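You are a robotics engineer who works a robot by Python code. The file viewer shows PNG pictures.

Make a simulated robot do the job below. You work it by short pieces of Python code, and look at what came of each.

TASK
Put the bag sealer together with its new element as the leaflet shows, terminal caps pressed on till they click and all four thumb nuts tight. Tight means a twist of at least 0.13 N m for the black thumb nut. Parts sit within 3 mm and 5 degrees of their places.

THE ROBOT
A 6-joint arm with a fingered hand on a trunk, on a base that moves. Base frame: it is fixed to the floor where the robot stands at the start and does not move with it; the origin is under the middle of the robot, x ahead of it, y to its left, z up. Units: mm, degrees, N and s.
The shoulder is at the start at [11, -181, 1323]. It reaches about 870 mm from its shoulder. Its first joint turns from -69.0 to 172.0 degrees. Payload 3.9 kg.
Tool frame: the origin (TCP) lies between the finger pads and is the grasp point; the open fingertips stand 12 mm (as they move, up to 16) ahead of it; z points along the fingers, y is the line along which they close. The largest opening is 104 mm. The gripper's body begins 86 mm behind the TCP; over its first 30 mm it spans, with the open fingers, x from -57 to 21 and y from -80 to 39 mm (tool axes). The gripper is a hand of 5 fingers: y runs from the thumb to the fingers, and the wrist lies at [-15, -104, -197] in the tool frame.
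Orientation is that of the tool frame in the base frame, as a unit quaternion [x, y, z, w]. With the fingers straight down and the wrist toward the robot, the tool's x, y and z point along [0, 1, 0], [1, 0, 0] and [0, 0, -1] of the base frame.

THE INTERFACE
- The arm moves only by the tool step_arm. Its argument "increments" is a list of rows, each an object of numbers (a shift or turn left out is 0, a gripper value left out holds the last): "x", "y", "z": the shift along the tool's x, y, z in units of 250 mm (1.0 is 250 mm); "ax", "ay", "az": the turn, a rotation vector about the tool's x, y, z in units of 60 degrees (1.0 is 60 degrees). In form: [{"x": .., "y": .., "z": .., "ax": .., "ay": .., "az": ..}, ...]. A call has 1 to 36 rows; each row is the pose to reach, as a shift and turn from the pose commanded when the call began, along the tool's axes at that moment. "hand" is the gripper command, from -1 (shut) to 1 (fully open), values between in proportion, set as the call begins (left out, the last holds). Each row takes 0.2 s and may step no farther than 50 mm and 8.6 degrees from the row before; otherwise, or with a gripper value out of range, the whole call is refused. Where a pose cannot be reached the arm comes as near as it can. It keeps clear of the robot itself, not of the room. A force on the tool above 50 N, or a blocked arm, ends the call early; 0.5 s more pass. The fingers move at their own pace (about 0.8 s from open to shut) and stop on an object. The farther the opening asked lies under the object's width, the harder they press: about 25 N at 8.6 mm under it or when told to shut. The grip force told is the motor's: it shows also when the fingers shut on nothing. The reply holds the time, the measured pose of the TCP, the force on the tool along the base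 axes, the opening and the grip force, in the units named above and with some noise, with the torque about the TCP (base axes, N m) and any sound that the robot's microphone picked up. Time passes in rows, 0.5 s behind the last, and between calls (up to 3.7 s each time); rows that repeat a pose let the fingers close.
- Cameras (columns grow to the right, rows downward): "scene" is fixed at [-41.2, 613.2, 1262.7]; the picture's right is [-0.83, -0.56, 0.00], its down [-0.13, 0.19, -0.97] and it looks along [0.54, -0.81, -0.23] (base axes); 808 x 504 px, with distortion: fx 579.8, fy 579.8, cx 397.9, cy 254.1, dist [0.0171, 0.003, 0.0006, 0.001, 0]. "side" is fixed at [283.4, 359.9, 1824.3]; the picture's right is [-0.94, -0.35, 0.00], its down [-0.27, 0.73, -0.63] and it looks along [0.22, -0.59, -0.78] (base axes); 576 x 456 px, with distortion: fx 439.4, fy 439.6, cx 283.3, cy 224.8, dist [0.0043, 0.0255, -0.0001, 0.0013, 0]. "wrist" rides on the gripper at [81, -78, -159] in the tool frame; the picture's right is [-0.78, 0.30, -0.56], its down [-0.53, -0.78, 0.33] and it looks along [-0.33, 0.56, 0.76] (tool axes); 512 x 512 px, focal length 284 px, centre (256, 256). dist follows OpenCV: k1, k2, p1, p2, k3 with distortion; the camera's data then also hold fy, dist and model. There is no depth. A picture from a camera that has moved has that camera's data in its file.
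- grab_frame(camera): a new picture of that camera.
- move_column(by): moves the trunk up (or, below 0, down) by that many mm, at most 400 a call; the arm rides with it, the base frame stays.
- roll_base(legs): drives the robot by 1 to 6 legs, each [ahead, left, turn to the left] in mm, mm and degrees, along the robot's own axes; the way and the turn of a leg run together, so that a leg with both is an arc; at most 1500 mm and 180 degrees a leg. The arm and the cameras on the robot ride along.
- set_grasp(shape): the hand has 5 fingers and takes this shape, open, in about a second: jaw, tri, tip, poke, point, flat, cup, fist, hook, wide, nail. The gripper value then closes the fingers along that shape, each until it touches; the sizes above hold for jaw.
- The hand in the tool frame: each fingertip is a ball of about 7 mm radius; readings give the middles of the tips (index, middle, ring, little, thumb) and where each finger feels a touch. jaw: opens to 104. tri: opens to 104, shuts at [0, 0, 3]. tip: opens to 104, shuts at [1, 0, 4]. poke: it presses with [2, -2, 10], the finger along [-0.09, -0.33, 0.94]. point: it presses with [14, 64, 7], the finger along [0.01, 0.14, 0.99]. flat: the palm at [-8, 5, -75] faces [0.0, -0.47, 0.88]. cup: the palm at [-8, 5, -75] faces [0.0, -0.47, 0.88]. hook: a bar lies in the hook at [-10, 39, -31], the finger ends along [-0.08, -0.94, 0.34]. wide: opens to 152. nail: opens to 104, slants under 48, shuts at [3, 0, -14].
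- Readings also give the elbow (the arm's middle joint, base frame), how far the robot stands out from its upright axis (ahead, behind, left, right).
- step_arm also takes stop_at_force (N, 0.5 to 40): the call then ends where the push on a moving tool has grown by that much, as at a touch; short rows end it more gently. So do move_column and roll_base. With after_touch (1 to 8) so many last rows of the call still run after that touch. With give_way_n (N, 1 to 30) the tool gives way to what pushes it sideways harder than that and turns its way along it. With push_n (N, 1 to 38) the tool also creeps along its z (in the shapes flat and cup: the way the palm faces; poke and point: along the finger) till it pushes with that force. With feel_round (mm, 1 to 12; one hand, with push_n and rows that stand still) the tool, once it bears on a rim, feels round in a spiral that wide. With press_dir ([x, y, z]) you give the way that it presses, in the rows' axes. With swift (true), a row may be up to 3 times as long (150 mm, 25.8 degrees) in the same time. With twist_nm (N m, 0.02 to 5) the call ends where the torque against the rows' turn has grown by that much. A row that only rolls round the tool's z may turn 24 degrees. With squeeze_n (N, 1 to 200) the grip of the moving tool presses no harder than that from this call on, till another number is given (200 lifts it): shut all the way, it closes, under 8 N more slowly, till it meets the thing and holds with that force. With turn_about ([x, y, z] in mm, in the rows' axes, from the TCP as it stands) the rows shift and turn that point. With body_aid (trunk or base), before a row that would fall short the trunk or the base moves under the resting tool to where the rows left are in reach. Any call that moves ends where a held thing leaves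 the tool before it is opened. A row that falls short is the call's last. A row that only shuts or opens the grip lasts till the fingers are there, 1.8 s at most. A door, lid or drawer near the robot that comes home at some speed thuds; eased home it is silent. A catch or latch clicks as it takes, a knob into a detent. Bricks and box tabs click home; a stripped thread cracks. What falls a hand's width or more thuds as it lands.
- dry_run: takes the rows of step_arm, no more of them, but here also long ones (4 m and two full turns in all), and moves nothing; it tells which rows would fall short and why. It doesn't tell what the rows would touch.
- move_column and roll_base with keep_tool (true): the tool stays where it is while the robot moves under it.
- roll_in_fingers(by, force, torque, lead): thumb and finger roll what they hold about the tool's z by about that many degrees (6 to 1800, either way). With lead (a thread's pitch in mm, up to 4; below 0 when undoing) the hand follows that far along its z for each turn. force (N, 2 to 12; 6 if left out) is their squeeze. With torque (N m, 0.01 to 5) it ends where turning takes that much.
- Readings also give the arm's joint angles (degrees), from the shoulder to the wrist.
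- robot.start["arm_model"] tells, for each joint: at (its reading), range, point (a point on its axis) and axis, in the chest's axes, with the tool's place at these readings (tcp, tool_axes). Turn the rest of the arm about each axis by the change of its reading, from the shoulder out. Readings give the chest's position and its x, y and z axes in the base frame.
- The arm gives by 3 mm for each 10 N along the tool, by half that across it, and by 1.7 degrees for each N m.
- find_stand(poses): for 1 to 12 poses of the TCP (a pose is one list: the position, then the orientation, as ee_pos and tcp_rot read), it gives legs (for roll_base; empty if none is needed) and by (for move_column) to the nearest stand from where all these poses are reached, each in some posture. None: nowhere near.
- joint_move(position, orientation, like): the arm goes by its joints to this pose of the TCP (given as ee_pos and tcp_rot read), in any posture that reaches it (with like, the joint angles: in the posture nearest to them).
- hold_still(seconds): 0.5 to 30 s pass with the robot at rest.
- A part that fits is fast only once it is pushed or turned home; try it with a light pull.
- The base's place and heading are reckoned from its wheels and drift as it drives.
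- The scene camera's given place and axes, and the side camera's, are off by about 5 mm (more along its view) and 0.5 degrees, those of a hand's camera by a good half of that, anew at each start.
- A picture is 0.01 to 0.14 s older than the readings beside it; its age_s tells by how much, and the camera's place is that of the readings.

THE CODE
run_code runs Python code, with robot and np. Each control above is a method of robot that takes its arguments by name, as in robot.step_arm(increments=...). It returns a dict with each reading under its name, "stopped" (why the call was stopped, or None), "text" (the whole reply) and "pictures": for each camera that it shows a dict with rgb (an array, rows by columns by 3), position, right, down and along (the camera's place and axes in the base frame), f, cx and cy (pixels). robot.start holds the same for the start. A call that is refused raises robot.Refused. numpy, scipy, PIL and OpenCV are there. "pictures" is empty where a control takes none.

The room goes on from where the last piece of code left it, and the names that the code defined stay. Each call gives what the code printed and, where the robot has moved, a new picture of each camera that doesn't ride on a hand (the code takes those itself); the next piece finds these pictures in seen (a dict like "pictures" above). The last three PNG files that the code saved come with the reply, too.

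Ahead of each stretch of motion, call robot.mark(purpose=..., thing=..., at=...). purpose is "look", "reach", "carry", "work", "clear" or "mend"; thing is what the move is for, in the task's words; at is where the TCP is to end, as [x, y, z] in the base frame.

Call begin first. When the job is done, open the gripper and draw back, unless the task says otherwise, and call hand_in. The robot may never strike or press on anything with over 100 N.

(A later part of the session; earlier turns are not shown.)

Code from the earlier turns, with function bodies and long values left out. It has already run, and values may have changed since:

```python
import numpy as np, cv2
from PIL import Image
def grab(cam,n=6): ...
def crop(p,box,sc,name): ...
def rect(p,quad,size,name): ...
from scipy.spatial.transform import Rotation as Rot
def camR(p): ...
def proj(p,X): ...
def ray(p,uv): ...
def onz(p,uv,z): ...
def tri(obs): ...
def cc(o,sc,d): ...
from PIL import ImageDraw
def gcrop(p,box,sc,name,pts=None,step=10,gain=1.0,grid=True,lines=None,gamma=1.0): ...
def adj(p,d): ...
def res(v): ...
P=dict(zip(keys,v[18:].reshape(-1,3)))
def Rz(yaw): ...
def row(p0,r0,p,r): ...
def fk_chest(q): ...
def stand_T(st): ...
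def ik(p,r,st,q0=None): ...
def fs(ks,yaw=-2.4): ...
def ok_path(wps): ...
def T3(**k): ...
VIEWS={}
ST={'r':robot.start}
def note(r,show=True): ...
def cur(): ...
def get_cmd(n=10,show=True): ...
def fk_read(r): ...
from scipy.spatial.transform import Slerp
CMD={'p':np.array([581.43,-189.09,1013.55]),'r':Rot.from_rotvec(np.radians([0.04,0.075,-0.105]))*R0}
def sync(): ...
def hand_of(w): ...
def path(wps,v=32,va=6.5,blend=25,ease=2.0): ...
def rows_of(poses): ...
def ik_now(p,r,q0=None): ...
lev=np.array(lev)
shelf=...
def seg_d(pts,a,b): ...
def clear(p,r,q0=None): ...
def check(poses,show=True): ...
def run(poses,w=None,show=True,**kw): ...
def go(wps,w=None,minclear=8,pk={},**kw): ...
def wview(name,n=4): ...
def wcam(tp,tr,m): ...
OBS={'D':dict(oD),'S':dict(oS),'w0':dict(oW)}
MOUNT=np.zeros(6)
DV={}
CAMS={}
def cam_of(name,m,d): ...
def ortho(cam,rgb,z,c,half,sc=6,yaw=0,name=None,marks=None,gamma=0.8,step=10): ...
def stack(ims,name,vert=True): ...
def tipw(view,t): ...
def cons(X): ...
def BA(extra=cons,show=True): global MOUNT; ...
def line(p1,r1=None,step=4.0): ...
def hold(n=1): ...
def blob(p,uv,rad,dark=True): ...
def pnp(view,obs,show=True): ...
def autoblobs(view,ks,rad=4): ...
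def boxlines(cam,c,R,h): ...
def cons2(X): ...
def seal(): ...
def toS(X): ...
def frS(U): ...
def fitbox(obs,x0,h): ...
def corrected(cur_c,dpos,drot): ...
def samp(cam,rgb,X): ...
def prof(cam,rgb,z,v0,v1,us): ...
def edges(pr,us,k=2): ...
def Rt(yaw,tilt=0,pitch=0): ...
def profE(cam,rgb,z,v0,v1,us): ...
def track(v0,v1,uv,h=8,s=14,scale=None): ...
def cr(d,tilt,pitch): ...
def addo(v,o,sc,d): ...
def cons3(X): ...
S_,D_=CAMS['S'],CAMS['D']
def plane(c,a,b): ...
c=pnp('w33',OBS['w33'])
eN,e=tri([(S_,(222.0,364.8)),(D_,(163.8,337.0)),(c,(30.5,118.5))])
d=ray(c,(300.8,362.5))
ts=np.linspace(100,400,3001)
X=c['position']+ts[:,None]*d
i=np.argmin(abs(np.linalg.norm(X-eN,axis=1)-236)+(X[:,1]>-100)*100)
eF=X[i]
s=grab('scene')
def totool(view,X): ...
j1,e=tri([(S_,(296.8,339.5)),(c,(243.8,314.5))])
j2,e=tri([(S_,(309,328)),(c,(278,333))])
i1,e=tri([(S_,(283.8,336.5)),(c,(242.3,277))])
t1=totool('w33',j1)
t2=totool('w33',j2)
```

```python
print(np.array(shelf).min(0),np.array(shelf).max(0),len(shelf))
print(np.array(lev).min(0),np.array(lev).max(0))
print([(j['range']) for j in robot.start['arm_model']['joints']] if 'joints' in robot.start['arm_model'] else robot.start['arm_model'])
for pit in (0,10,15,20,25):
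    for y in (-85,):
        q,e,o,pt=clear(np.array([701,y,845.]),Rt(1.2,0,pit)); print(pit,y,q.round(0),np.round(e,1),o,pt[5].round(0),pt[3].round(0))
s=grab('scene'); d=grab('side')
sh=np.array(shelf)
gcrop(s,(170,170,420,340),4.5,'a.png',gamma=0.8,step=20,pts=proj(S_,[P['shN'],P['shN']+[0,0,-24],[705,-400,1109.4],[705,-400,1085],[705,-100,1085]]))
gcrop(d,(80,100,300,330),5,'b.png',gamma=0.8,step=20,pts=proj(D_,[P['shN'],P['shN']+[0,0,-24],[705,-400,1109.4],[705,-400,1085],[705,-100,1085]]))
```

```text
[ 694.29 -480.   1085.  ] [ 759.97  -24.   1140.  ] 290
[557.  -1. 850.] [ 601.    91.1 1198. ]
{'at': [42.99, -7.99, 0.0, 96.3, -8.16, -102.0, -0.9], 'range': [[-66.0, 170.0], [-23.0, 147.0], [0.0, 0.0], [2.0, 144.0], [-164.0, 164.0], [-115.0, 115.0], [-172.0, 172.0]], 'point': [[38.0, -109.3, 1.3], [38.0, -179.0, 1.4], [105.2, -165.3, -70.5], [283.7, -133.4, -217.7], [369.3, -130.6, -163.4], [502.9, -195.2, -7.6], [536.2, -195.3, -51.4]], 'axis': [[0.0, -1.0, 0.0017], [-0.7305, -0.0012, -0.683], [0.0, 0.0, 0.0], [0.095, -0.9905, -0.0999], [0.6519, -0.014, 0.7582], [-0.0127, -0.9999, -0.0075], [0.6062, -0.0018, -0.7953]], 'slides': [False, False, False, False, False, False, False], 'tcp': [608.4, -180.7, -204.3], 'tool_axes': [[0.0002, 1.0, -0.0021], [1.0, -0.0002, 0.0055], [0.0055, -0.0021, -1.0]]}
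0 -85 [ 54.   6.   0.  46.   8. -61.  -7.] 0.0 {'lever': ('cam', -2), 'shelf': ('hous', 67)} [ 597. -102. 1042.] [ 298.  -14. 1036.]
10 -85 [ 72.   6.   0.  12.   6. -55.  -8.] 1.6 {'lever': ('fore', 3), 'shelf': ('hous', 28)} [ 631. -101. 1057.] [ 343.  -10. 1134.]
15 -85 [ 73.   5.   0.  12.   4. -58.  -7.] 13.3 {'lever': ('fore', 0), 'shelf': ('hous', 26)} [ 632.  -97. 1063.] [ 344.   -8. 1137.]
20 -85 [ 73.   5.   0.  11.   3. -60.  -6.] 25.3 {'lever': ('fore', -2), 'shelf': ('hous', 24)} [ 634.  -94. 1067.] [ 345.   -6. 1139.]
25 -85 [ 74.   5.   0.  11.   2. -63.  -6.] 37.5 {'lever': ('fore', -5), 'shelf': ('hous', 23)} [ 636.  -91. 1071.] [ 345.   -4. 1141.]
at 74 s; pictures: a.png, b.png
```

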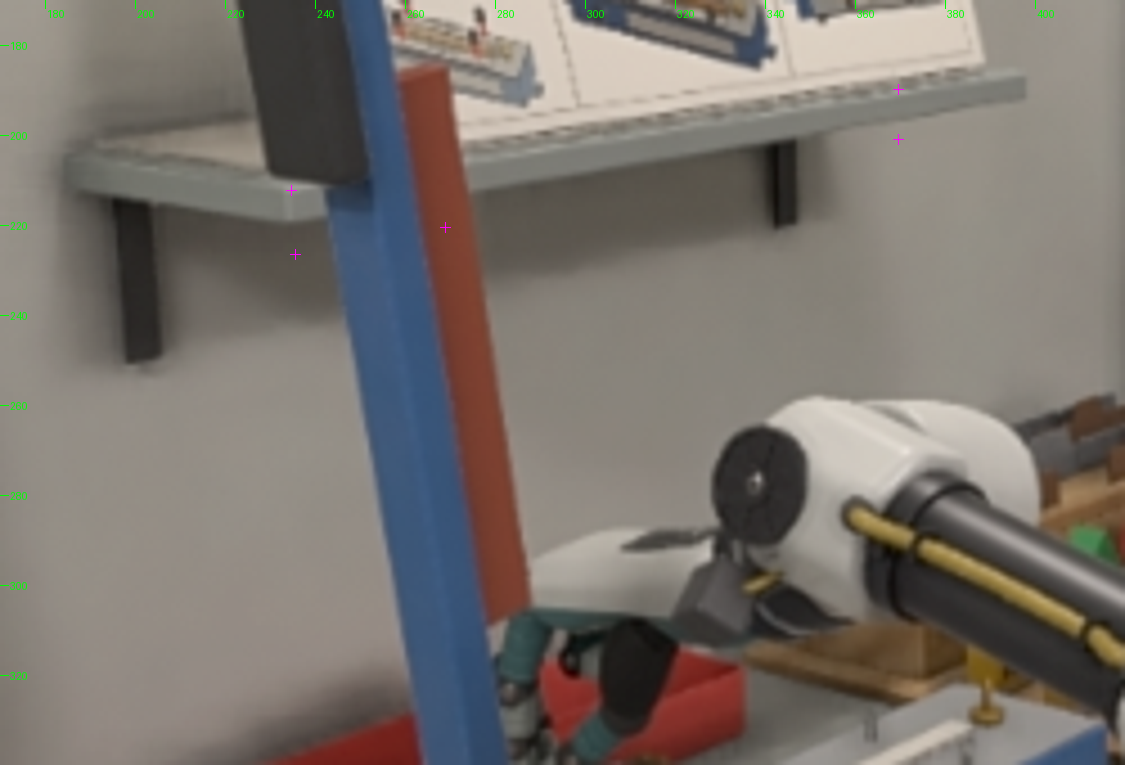

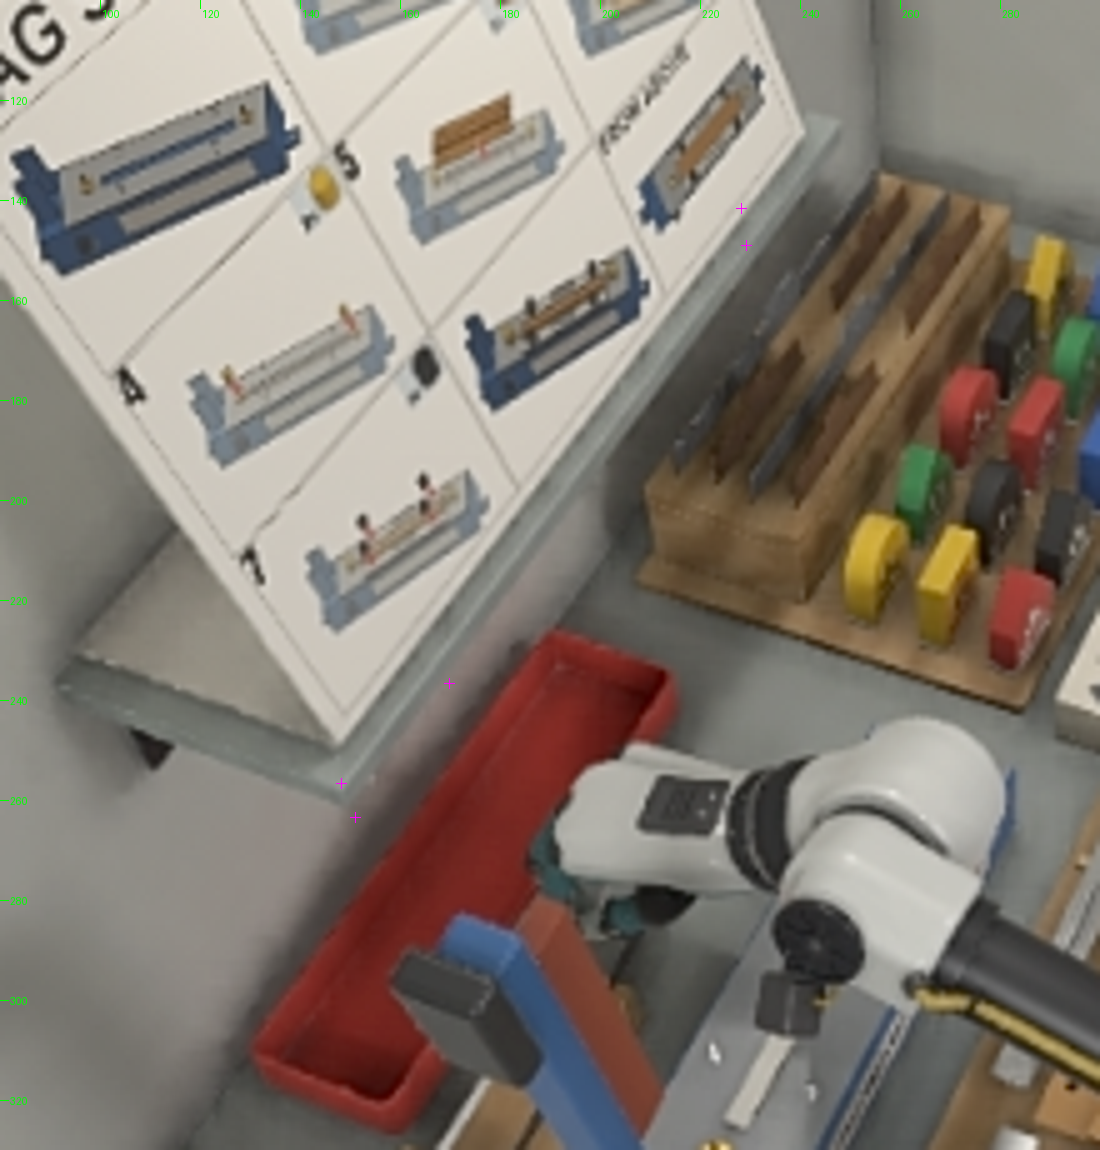

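```python
Rg=Rt(1.2,0,-32)
rib=np.array([701.0,-131.5,841.1]); off=np.array([0.6,-0.7,-0.4])
pg=rib-Rg.apply([0,-0.6,3.4])-off
ps=pg-Rg.apply([0,0,9.5]); print(pg,ps,CMD['p'])
robot.mark(purpose='mend',thing='new element',at=ps.round(1).tolist())
p0=CMD['p'].copy(); r0=CMD['r']
poses=[(p0+[0,0,k],r0) for k in (1.2,2.4,3.6,5.0)]
sl=Slerp([0,1],Rot.concatenate([r0,Rg])); p1=poses[-1][0]
poses+=[(p1+(ps-p1)*t,sl(t)) for t in (0.3,0.7,1.0)]
check(poses)
r=run(poses)
v=wview('w34')
gcrop(v,(0,100,330,420),3.2,'a.png',step=20,gamma=0.7)
s=grab('scene'); d=grab('side')
stack([gcrop(s,(205,320,325,395),8,'c.png',gamma=0.7),gcrop(d,(145,305,215,365),10,'c.png',gamma=0.7)],'c.png')
```

```text
[ 699.11 -130.83  844.7 ] [ 694.07 -130.93  852.76] [ 696.55 -134.73  847.78]
7 rows {'lever': ('cam', 43), 'shelf': ('hand', 122)} q [ 31.  14.   0.  71.  23. -32. -11.] elbow [202. -58. 952.] every row is in reach
t 75.2 pos [694.3, -131.3, 852.8] F [0.2, -0.3, -1.4] T [-0.01, -0.02, 0.04] w 0.1 g 4.9 stop None
    joints allow a turn about the tool's z of: [130.0, -70.0]
at 75 s; pictures: scene, side, a.png, c.png
```

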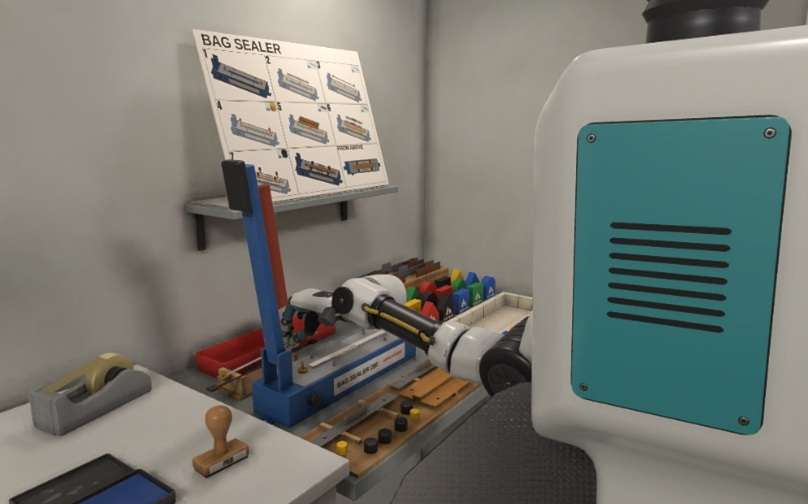

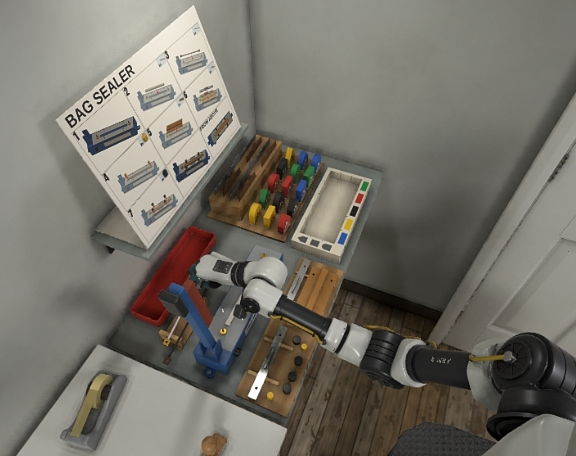

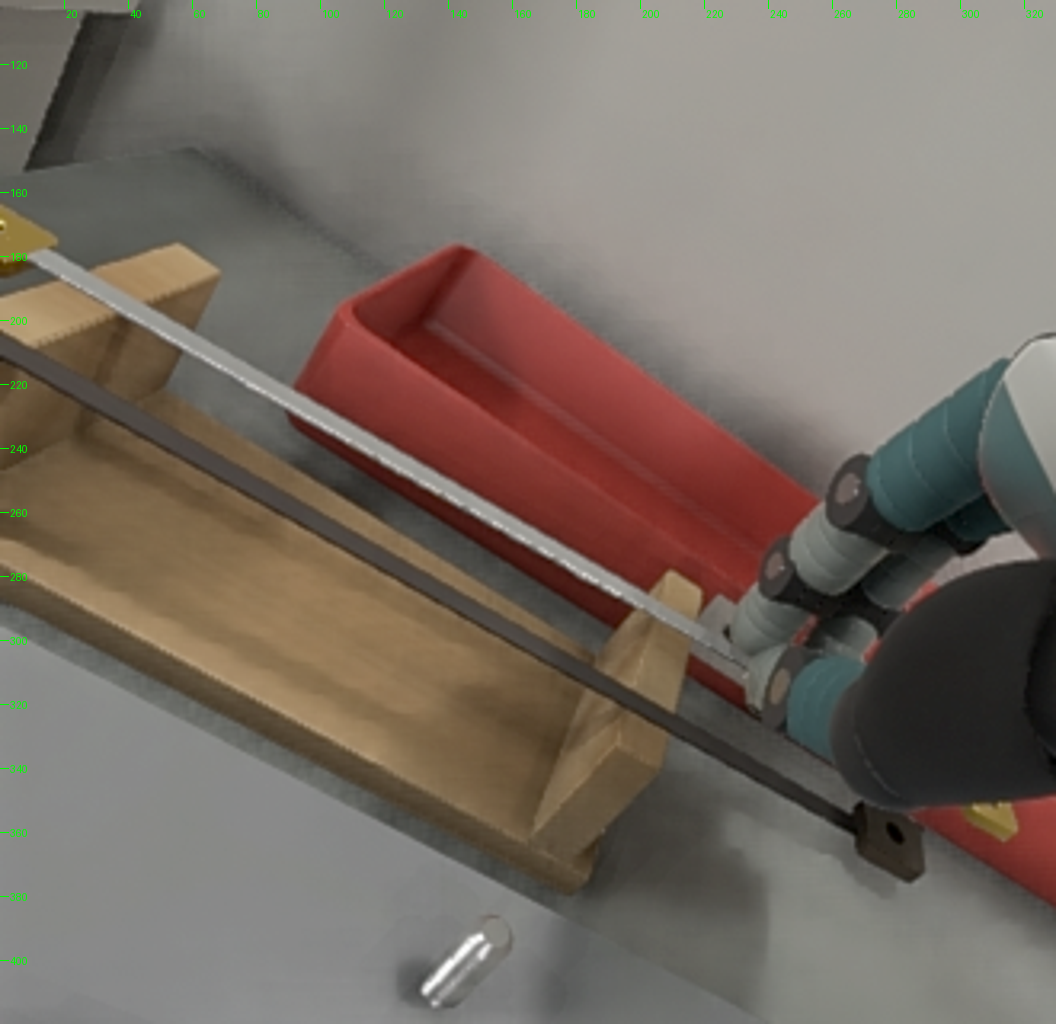

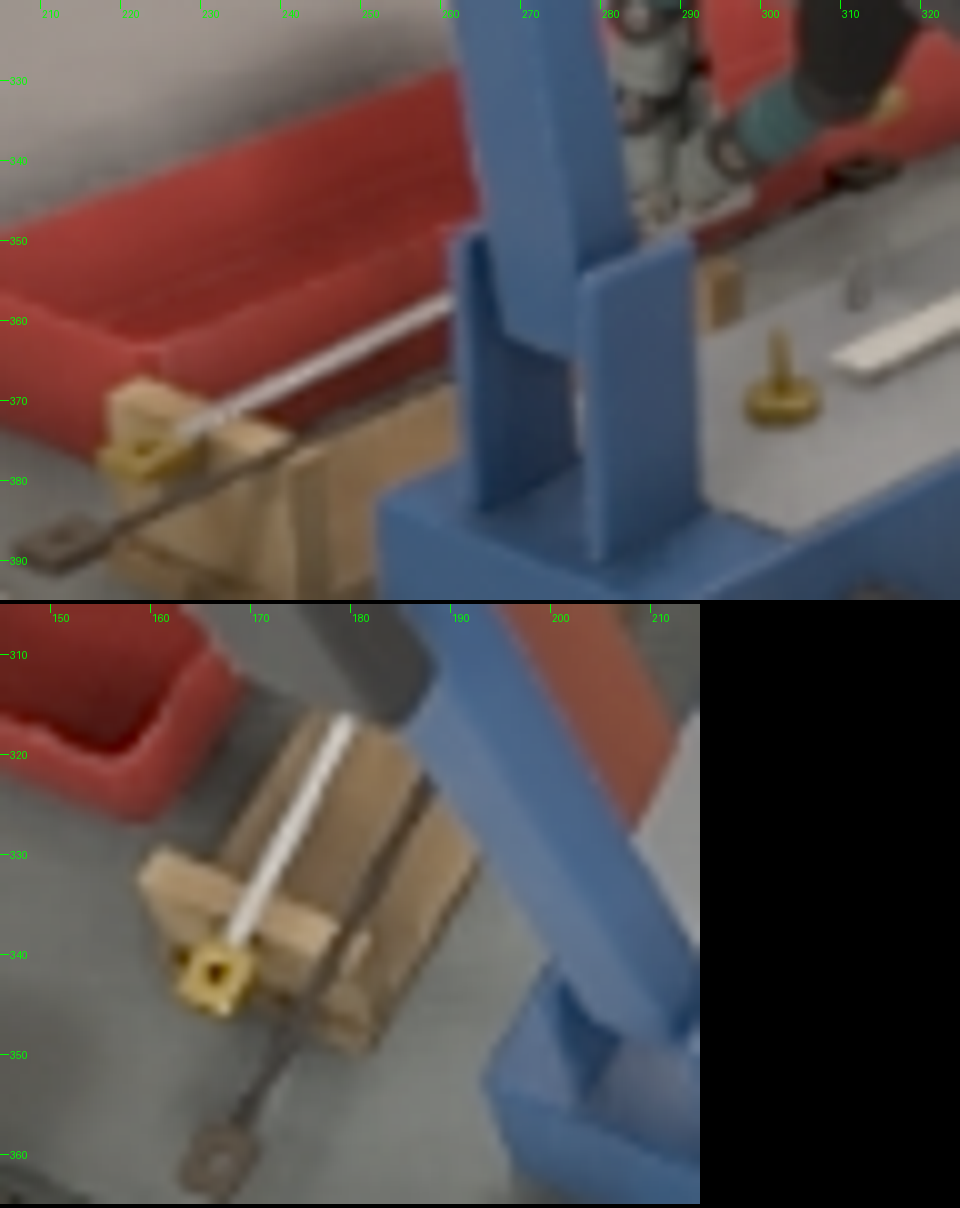

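```python
def patches(view,keys,half=9,sc=16,name='a.png',cam=None,gamma=0.7,ncol=4):
    c=cam or cam_of(view,MOUNT,DV.get(view,np.zeros(6))); ims=[];org={}
    for k in keys:
        uv=proj(c,P[k])[0]; x0,y0=int(round(uv[0]))-half,int(round(uv[1]))-half; org[k]=(x0,y0)
        im=gcrop(VIEWS[view],(x0,y0,x0+2*half,y0+2*half),sc,'tmp.jpg',pts=[uv],step=5,gamma=gamma); ImageDraw.Draw(im).text((5,2*half*sc-14),k,fill=(255,255,0)); ims.append(im)
    W=2*half*sc+4; o=Image.new('RGB',(W*min(ncol,len(ims)),W*((len(ims)-1)//ncol+1)))
    for i,im in enumerate(ims): o.paste(im,(W*(i%ncol),W*(i//ncol)))
    o.save(name); return org
P['oFh']=np.array([671.,-165.5,844.])
addo('w34',(0,100),3.2,dict(rNB1=(179,242),rNB2=(221,271),rFB1=(669,570),rFB2=(703,592),rFF1=(620,736),rFF2=(661,759),sNB=(496,933)))
c=pnp('w34',OBS['w34'])
patches('w34',['rNB1','rNB2','rFB1','rFB2','rFF1','rFF2','sNB','oFh'])
```

```text
w34 [-0.87 -0.94 -0.25 -0.13  0.05 -0.02] {'rNB1': [-0.6, -0.1], 'rNB2': [0.3, 0.3], 'rFB1': [0.4, -0.3], 'rFB2': [-0.1, -0.2], 'rFF1': [-0.2, 2.5], 'rFF2': [0.7, 3.1], 'sNB': [-0.1, -0.3]}
at 75 s; pictures: a.png
```

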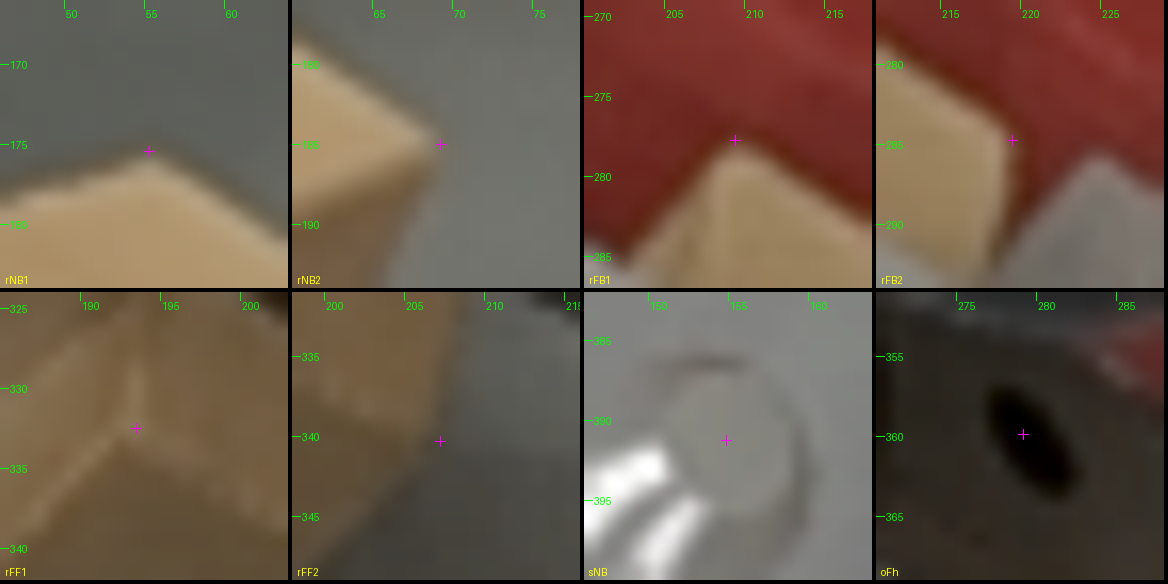

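```python
OBS['w34'].update(rFF1=np.array([193.3,332.8]),rFF2=np.array([206.9,340.1]),rNB1=np.array([55.4,175.2]),sNB=np.array([155.1,391.3]))
c=pnp('w34',OBS['w34'])
def ribline(view,y0,y1,x0,yaw=0,z=841.1):
    c=CAMS[view]; us=np.arange(-7,7,.1); ys=np.arange(y0,y1,.5); U,Y=np.meshgrid(us,ys)
    X=np.stack([x0+U-(Y-ys.mean())*np.tan(np.radians(yaw)),Y,np.full_like(U,z)],-1)
    uv=(proj(c,X.reshape(-1,3))-.5).reshape(*U.shape,2).astype(np.float32)
    o=cv2.remap(VIEWS[view]['rgb'],uv[...,0],uv[...,1],cv2.INTER_CUBIC)[...,2].astype(float).mean(0)
    e=edges(o,us); return round(ys.mean(),1),round(x0+np.mean(e),2),round(e[1]-e[0],2)
for y0 in (-5,-25,-50,-75,-95,-112): print(ribline('w34',y0,y0+10,700))
print(onz(S_,(223.0,376.2),841.6),onz(D_,(166.6,341.9),841.6))
print([tipw('w34',t).round(1) for t in np.array(ST['r']['fingertips'])[[0,1,4]]])
```

```text
w34 [-0.69 -0.99 -0.19 -0.25 -0.04  0.  ] {'rNB1': [-0.2, 0.1], 'rNB2': [0.2, 0.1], 'rFB1': [0.3, -0.2], 'rFB2': [-0.3, -0.1], 'rFF1': [0.1, -0.2], 'rFF2': [0.2, 0.4], 'sNB': [-0.1, -0.0]}
(np.float64(-0.2), np.float64(696.95), np.float64(1.88))
(np.float64(-20.2), np.float64(696.09), np.float64(5.86))
(np.float64(-45.2), np.float64(697.25), np.float64(6.34))
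(np.float64(-70.2), np.float64(698.61), np.float64(6.26))
(np.float64(-90.2), np.float64(699.62), np.float64(6.38))
(np.float64(-107.2), np.float64(700.66), np.float64(5.51))
[694.37  30.29 841.6 ] [693.27  30.59 841.6 ]
[array([ 699.7, -122.7,  852.2]), array([ 698.8, -140.3,  851.6]), array([ 690.5, -131.6,  848.4])]
at 75 s; pictures: none, as the robot has not moved
```

```python
def ribw(view,y0,y1,x0,yaw=0,z=841.1,ch=2):
    c=CAMS.get(view) or cam_of(view,MOUNT,np.zeros(6)); us=np.arange(-8,8,.1); ys=np.arange(y0,y1,.5); U,Y=np.meshgrid(us,ys)
    X=np.stack([x0+U-(Y-ys.mean())*np.tan(np.radians(yaw)),Y,np.full_like(U,z)],-1)
    uv=(proj(c,X.reshape(-1,3))-.5).reshape(*U.shape,2).astype(np.float32)
    o=cv2.remap(VIEWS[view]['rgb'],uv[...,0],uv[...,1],cv2.INTER_CUBIC)[...,ch].astype(float).mean(0)
    e=edges(o,us); a=np.radians(yaw); d=np.array([x0,ys.mean(),z])-c['position']; cot=(d[0]*np.cos(a)+d[1]*np.sin(a))/-d[2]
    return view,round(ys.mean(),1),round(x0+np.mean(e),2),round((e[1]-e[0])*np.cos(a),2),round(cot,2),o[::5].round().astype(int).tolist()
for k in list(VIEWS)[20:]: print(k,VIEWS[k].get('cmd',[np.zeros(3)])[0].round(1),k in CAMS)
print(ribw('w34',-80,-60,698.6,3.1))
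print(ribw('w34',-60,-40,697.5,3.1))
print(ribw('w29',-70,-50,693,8))
print(ribw('w29',-40,-20,689,8))
for k in list(VIEWS)[22:29]:
    if 'cmd' in VIEWS[k]:
        print(ribw(k,-50,-30,705,-2.5))
```

```text
w20 [705.9 -84.1 844.7] False
w21 [705.9 -84.1 858.7] True
w22 [702.6 -84.1 842.6] True
w23 [702.6 -84.1 842.6] False
w24 [ 699.2 -133.8  855.7] True
w25 [ 701.9 -132.7  833.3] False
w26 [ 701.9 -132.7  845. ] False
w27 [ 701.9 -132.7  845. ] True
w28 [ 700.1 -133.6  844.3] True
w29 [ 701.3 -134.7  845.2] True
w30 [ 701.3 -134.7  846. ] False
w31 [ 701.3 -134.7  846. ] True
w32 [ 699.  -134.7  847.8] True
w33 [ 696.5 -134.7  847.8] True
w34 [ 694.1 -130.9  852.8] True
('w34', np.float64(-70.2), np.float64(698.64), np.float64(6.2), np.float64(1.48), [8, 8, 8, 8, 7, 6, 4, 7, 21, 49, 88, 126, 147, 144, 131, 122, 121, 122, 126, 130, 128, 112, 82, 50, 25, 13, 11, 13, 14, 15, 15, 15])
('w34', np.float64(-50.2), np.float64(697.54), np.float64(6.26), np.float64(1.48), [6, 7, 7, 7, 7, 5, 3, 6, 20, 49, 88, 127, 147, 142, 128, 120, 119, 120, 123, 127, 127, 114, 85, 51, 26, 14, 12, 14, 16, 16, 16, 17])
('w29', np.float64(-60.2), np.float64(693.99), np.float64(5.98), np.float64(1.14), [51, 49, 46, 44, 45, 46, 47, 47, 45, 40, 41, 64, 115, 164, 169, 141, 125, 123, 125, 126, 128, 133, 134, 116, 76, 35, 13, 8, 11, 12, 12, 12])
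('w29', np.float64(-30.2), np.float64(689.82), np.float64(5.89), np.float64(1.15), [42, 41, 41, 42, 43, 44, 44, 42, 36, 28, 31, 65, 128, 172, 159, 132, 124, 124, 126, 126, 128, 132, 132, 111, 76, 52, 46, 49, 50, 48, 43, 39])
('w22', np.float64(-40.2), np.float64(701.58), np.float64(5.41), np.float64(0.46), [35, 33, 33, 54, 110, 147, 135, 126, 126, 127, 128, 130, 133, 134, 108, 60, 28, 20, 22, 23, 24, 26, 28, 28, 27, 25, 27, 30, 32, 32, 32, 32])
('w23', np.float64(-40.2), np.float64(702.55), np.float64(6.53), np.float64(0.46), [47, 52, 58, 63, 70, 81, 88, 88, 84, 80, 77, 71, 65, 56, 48, 43, 44, 47, 38, 24, 21, 25, 29, 30, 31, 31, 30, 31, 32, 34, 35, 35])
('w24', np.float64(-40.2), np.float64(709.06), np.float64(-0.61), np.float64(0.34), [54, 55, 56, 57, 58, 58, 57, 56, 55, 54, 54, 55, 55, 56, 55, 55, 54, 54, 53, 53, 53, 56, 61, 53, 31, 23, 29, 34, 34, 34, 33, 33])
('w25', np.float64(-40.2), np.float64(707.9), np.float64(-0.57), np.float64(0.41), [56, 56, 57, 57, 56, 54, 52, 52, 52, 52, 53, 54, 53, 53, 53, 53, 53, 53, 52, 56, 60, 47, 26, 25, 32, 33, 32, 32, 31, 31, 32, 32])
('w26', np.float64(-40.2), np.float64(707.43), np.float64(-0.48), np.float64(0.38), [58, 58, 58, 58, 56, 55, 54, 54, 55, 55, 56, 55, 55, 54, 54, 53, 53, 53, 56, 61, 51, 28, 23, 30, 33, 33, 33, 32, 31, 33, 33, 32])
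('w27', np.float64(-40.2), np.float64(707.93), np.float64(-0.6), np.float64(0.38), [57, 58, 58, 58, 57, 55, 54, 53, 53, 54, 54, 55, 55, 54, 54, 54, 53, 53, 53, 57, 61, 48, 26, 24, 31, 33, 33, 33, 32, 32, 33, 34])
('w28', np.float64(-40.2), np.float64(700.51), np.float64(6.25), np.float64(0.99), [31, 32, 33, 34, 34, 34, 34, 33, 33, 33, 32, 32, 30, 23, 13, 9, 10, 11, 11, 11, 12, 12, 13, 13, 13, 14, 14, 15, 15, 16, 17, 17])
at 75 s; pictures: none, as the robot has not moved
```

```python
Rg=Rt(3.1,0,-32)
rib=np.array([702.12,-131.0,841.0]); off=np.array([-0.2,-0.8,-0.3])
pg=rib-Rg.apply([0,-0.2,3.3])-off
print(pg,CMD['p'])
robot.mark(purpose='reach',thing='new element',at=pg.round(1).tolist())
p0=CMD['p'].copy(); pa=pg-Rg.apply([0,0,9.0])
poses=[(pa,Rg)]+[(pg-Rg.apply([0,0,k]),Rg) for k in (7,4.5,2.2,0.7,0)]
r=run(poses,w=7.0); print(r['fingertips'])
v=wview('w35')
gcrop(v,(0,100,330,420),3.2,'b.png',step=20,gamma=0.7)
patches('w35',['rNB1','rNB2','rFB1','rFB2','rFF1','rFF2','sNB','oFh'])
gcrop(v,(200,260,310,370),9,'c.png',gamma=0.6)
```

```text
[ 700.74 -130.29  844.2 ] [ 694.07 -130.93  852.76]
t 76.7 pos [701.1, -131.1, 845.0] F [-0.1, 0.0, -0.2] T [0.01, 0.0, 0.02] w 6.1 g 0.0 stop None
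    touch: [-, -, -, -, [0.8, -24.3, -9.6]]
    joints allow a turn about the tool's z of: [120.0, -60.0]
[[8.5, 9.5, 4.0], [-7.8, 10.1, 3.6], [-24.5, -7.1, -56.0], [-37.6, -8.6, -61.5], [0.5, -11.4, 3.3]]
at 77 s; pictures: scene, side, b.png, a.png, c.png
```

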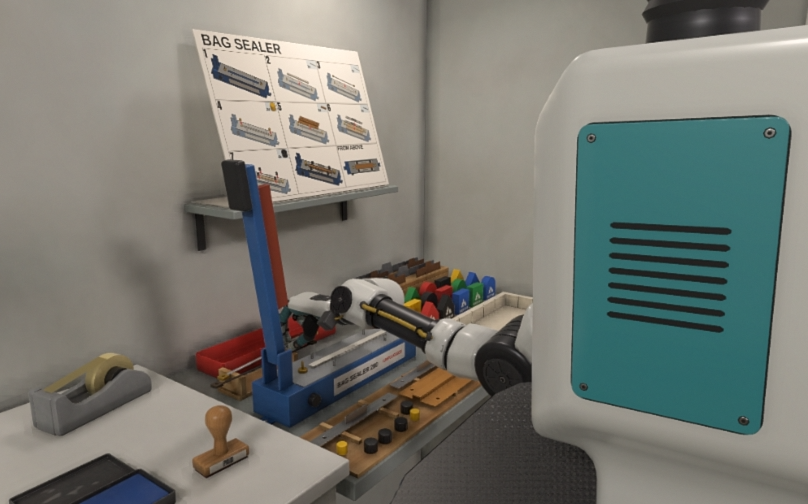

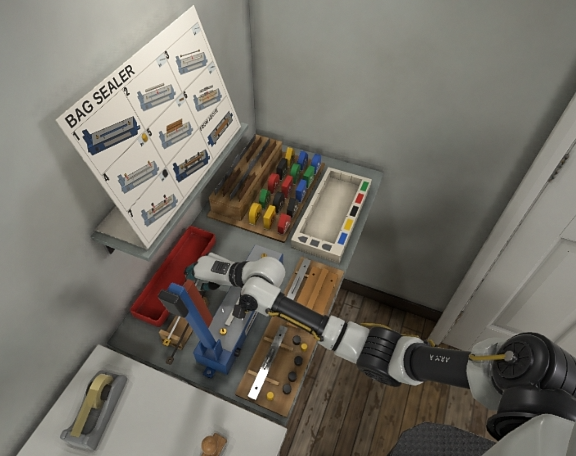

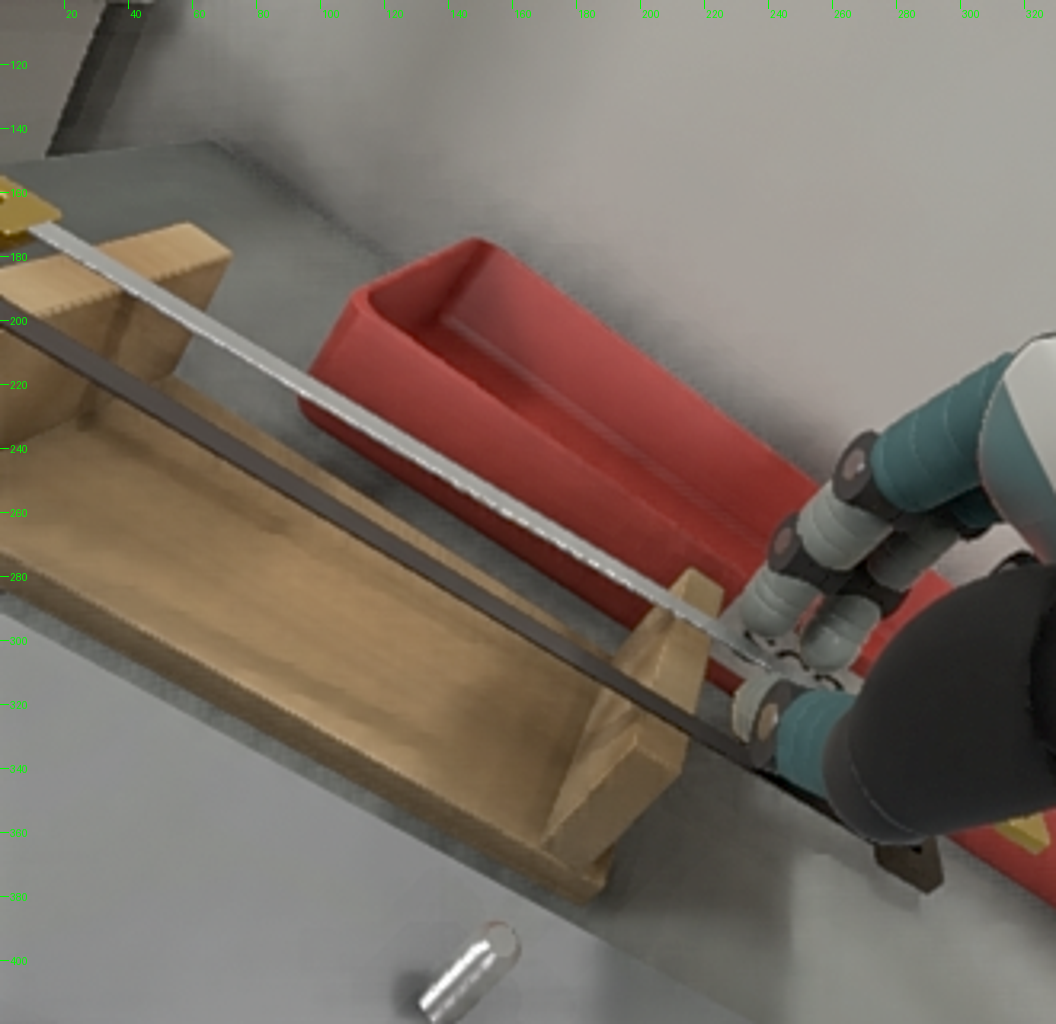

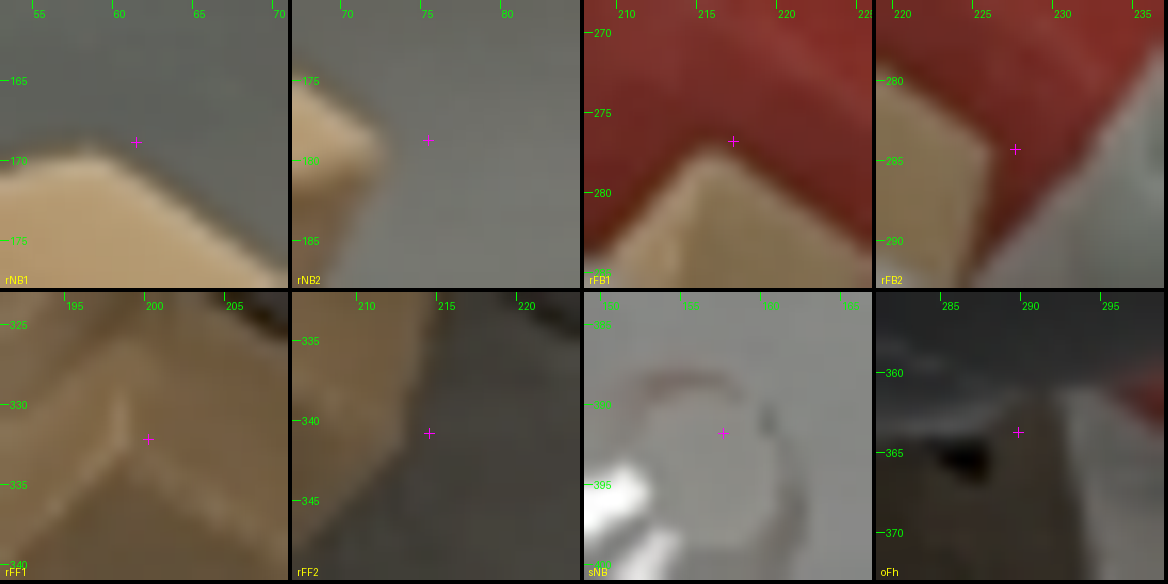

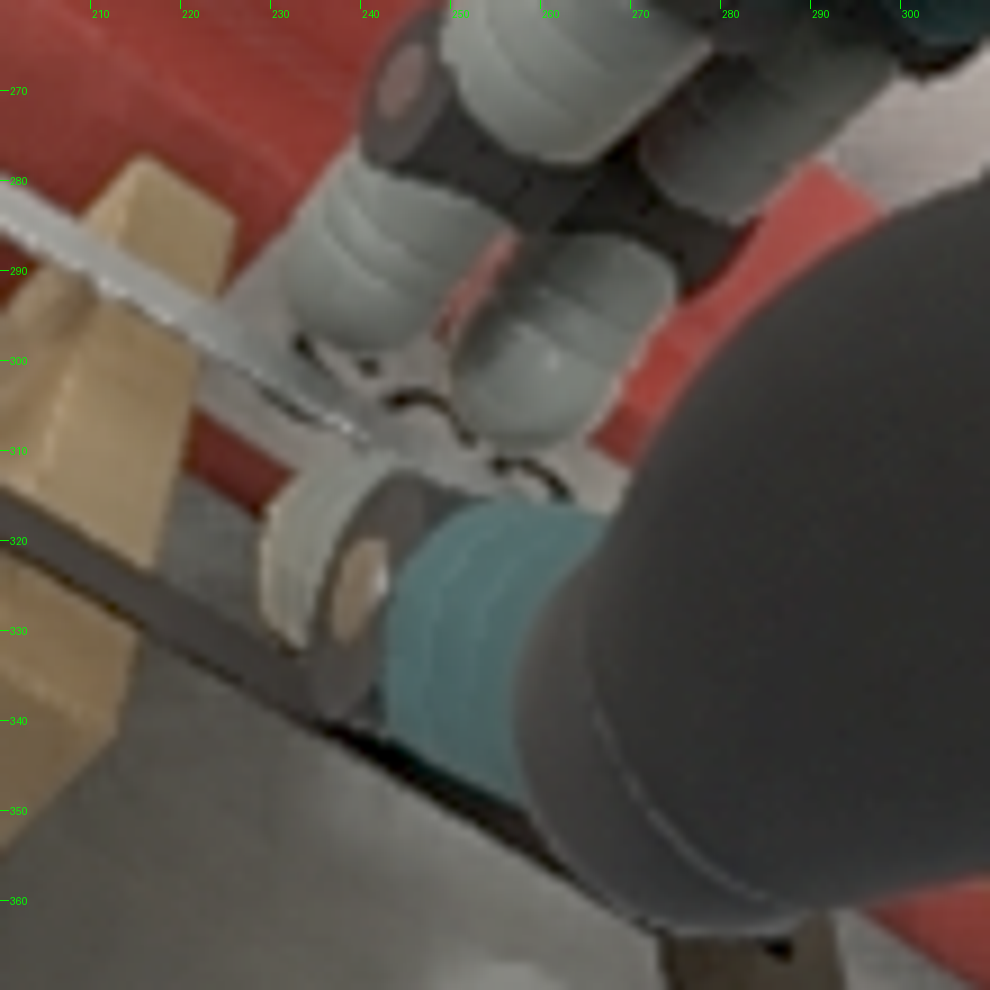

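```python
OBS['w35']=dict(rNB1=np.array([59.0,169.3]),rNB2=np.array([73.0,179.1]),rFB1=np.array([216.0,276.8]),rFB2=np.array([226.4,284.2]),rFF1=np.array([198.4,332.7]),rFF2=np.array([213.0,341.2]),sNB=np.array([156.5,393.8]))
c=pnp('w35',OBS['w35'])
for y0 in (-40,-70,-95): print(ribw('w35',y0,y0+16,698.64+(-70.2-y0-8)*.0549,3.1)[:5])
print('ribbon in tool',totool('w35',[702.12,-131,841.0]).round(2))
for t in np.array(ST['r']['fingertips'])[[0,1,4]]: print(tipw('w35',t).round(1))
print('touch',tipw('w35',[0.8,-24.3,-9.6]))
# tips as seen in the picture: centres of the pad outlines
for nm,uv,x in (('index',(240.7,290.0),8.7),('middle',(258.8,300.3),-8.4),('thumb',(238.8,321.8),0.2)):
    o=totool('w35',c['position']); d=totool('w35',c['position']+ray(c,uv))-o; print(nm,(o+d*(x-o[0])/d[0]).round(1))
gcrop(VIEWS['w35'],(220,275,280,340),16,'c.png',gamma=0.6,step=5,pts=proj(c,[tipw('w35',t) for t in np.array(ST['r']['fingertips'])[[0,1,4]]]))
s=grab('scene'); d=grab('side')
stack([gcrop(s,(205,320,325,395),8,'b.png',gamma=0.7),gcrop(d,(145,305,215,365),10,'b.png',gamma=0.7)],'b.png')
```

```text
w35 [-0.12 -0.68  0.67  0.01  0.02 -0.38] {'rNB1': [-0.1, -0.1], 'rNB2': [0.1, 0.0], 'rFB1': [-0.1, 0.1], 'rFB2': [-0.1, 0.1], 'rFF1': [0.5, 0.0], 'rFF2': [0.3, 0.1], 'sNB': [-0.2, -0.1]}
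('w35', np.float64(-32.2), np.float64(696.5), np.float64(6.3), np.float64(1.54))
('w35', np.float64(-62.2), np.float64(698.06), np.float64(6.39), np.float64(1.54))
('w35', np.float64(-87.2), np.float64(699.46), np.float64(6.24), np.float64(1.54))
ribbon in tool [-0.11 -0.78  4.07]
[ 710.4 -122.   846.5]
[ 711.5 -138.3  847.2]
[ 692.7 -130.8  836. ]
touch [ 674.92 -131.38  840.14]
index [8.7 9.5 2.6]
middle [-8.4 10.9  3.9]
thumb [  0.2 -10.7   5.3]
at 77 s; pictures: c.png, b.png
```

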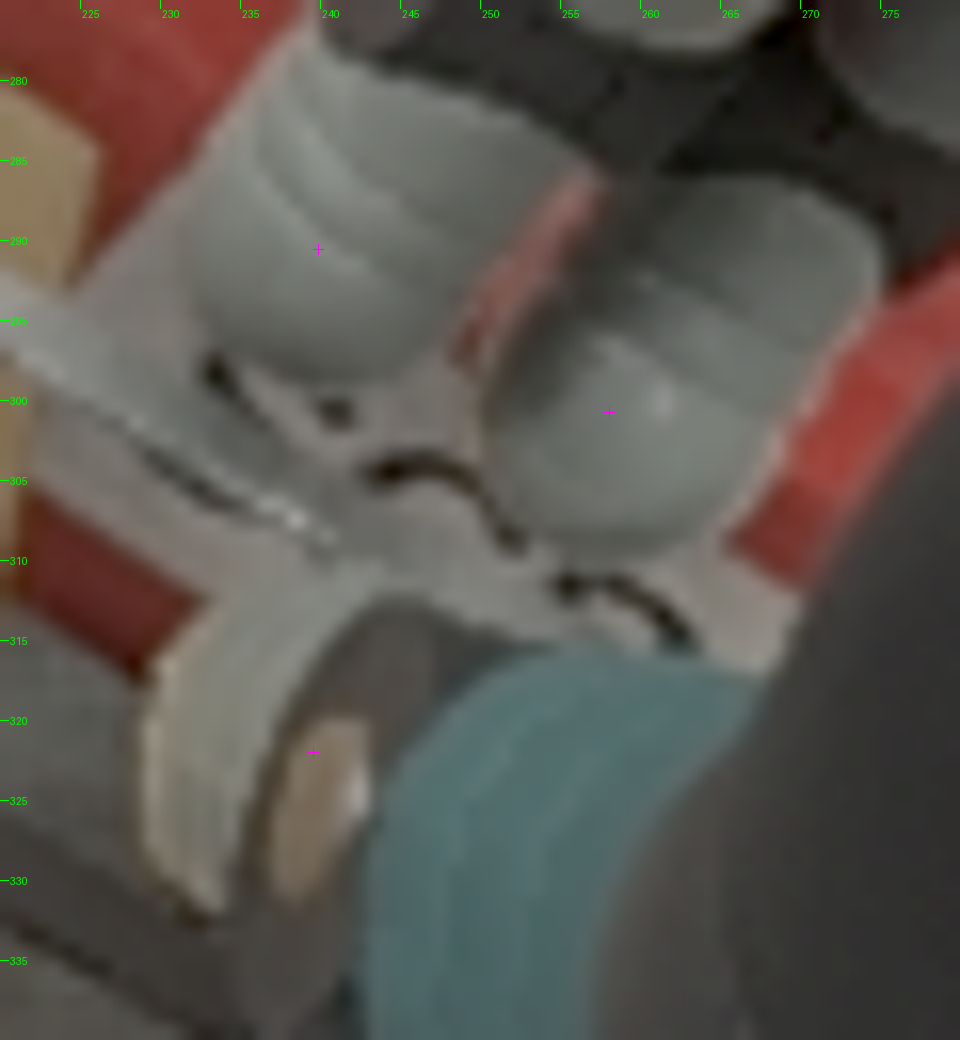

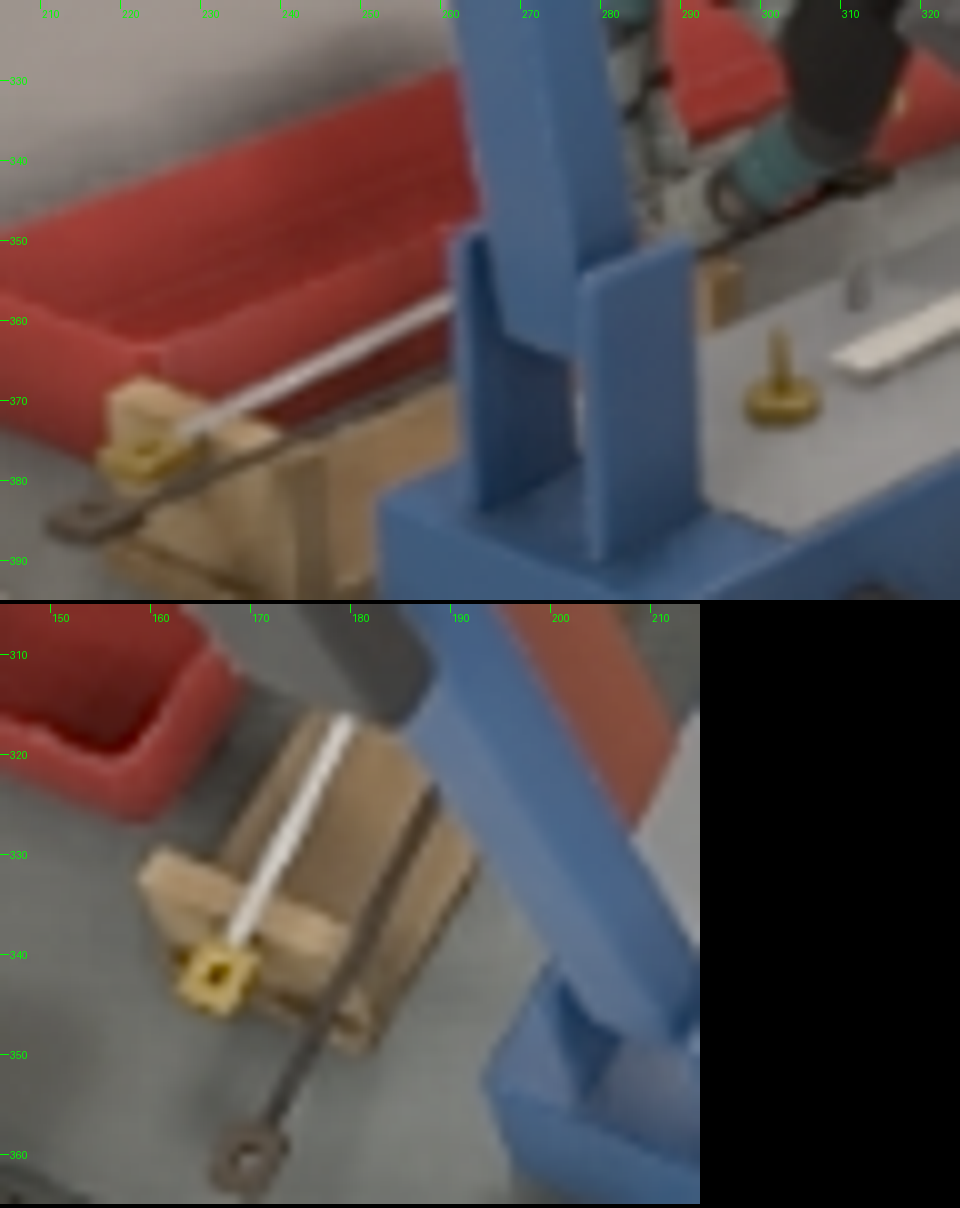

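```python
oN,e=tri([(S_,(216.3,383.8)),(D_,(169.8,360.5))]); print(oN,e)
print('before',tri([(S_,(212.3,387.3)),(D_,(166.7,360.3))]))
def oldw(view,y0,y1,x0,yaw=0,z=841.0):
    c=CAMS[view]; us=np.arange(-10,10,.1); ys=np.arange(y0,y1,.5); U,Y=np.meshgrid(us,ys)
    X=np.stack([x0+U-(Y-ys.mean())*np.tan(np.radians(yaw)),Y,np.full_like(U,z)],-1)
    uv=(proj(c,X.reshape(-1,3))-.5).reshape(*U.shape,2).astype(np.float32)
    o=cv2.remap(VIEWS[view]['rgb'],uv[...,0],uv[...,1],cv2.INTER_CUBIC)[...,0].astype(float).mean(0)
    e=edges(-o,us); return round(ys.mean(),1),round(x0+np.mean(e),2),round(e[1]-e[0],2)
for vw in ('w34','w35'):
    for y0 in (-20,-50,-80,-112): print(vw,oldw(vw,y0,y0+10,670))
n=plane(c,(0,195.3),(215,327.5)); print(n@(oN-c['position']))
gcrop(VIEWS['w35'],(0,160,120,280),8,'a.png',gamma=0.7)
gcrop(s,(205,355,265,400),16,'b.png',gamma=0.7,step=5,pts=proj(S_,[P[k] for k in ('rNB1','rNB2','rNF1','rNF2')]))
gcrop(d,(155,320,200,368),20,'c.png',gamma=0.7,step=5,pts=proj(D_,[P[k] for k in ('rNB1','rNB2','rNF1','rNF2')]))
```

```text
[658.63  71.93 854.37] [[0.2, -0.0], [-0.1, 0.1]]
before (array([669.14,  71.56, 845.42]), [[0.4, -0.0], [-0.2, 0.1]])
w34 (np.float64(-15.2), np.float64(669.39), np.float64(6.0))
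w34 (np.float64(-45.2), np.float64(669.55), np.float64(5.82))
w34 (np.float64(-75.2), np.float64(669.71), np.float64(5.9))
w34 (np.float64(-107.2), np.float64(669.92), np.float64(5.7))
w35 (np.float64(-15.2), np.float64(667.58), np.float64(1.2))
w35 (np.float64(-45.2), np.float64(669.9), np.float64(6.03))
w35 (np.float64(-75.2), np.float64(669.7), np.float64(6.03))
w35 (np.float64(-107.2), np.float64(669.45), np.float64(5.76))
-1.5848121533994335
at 77 s; pictures: a.png, b.png, c.png
```

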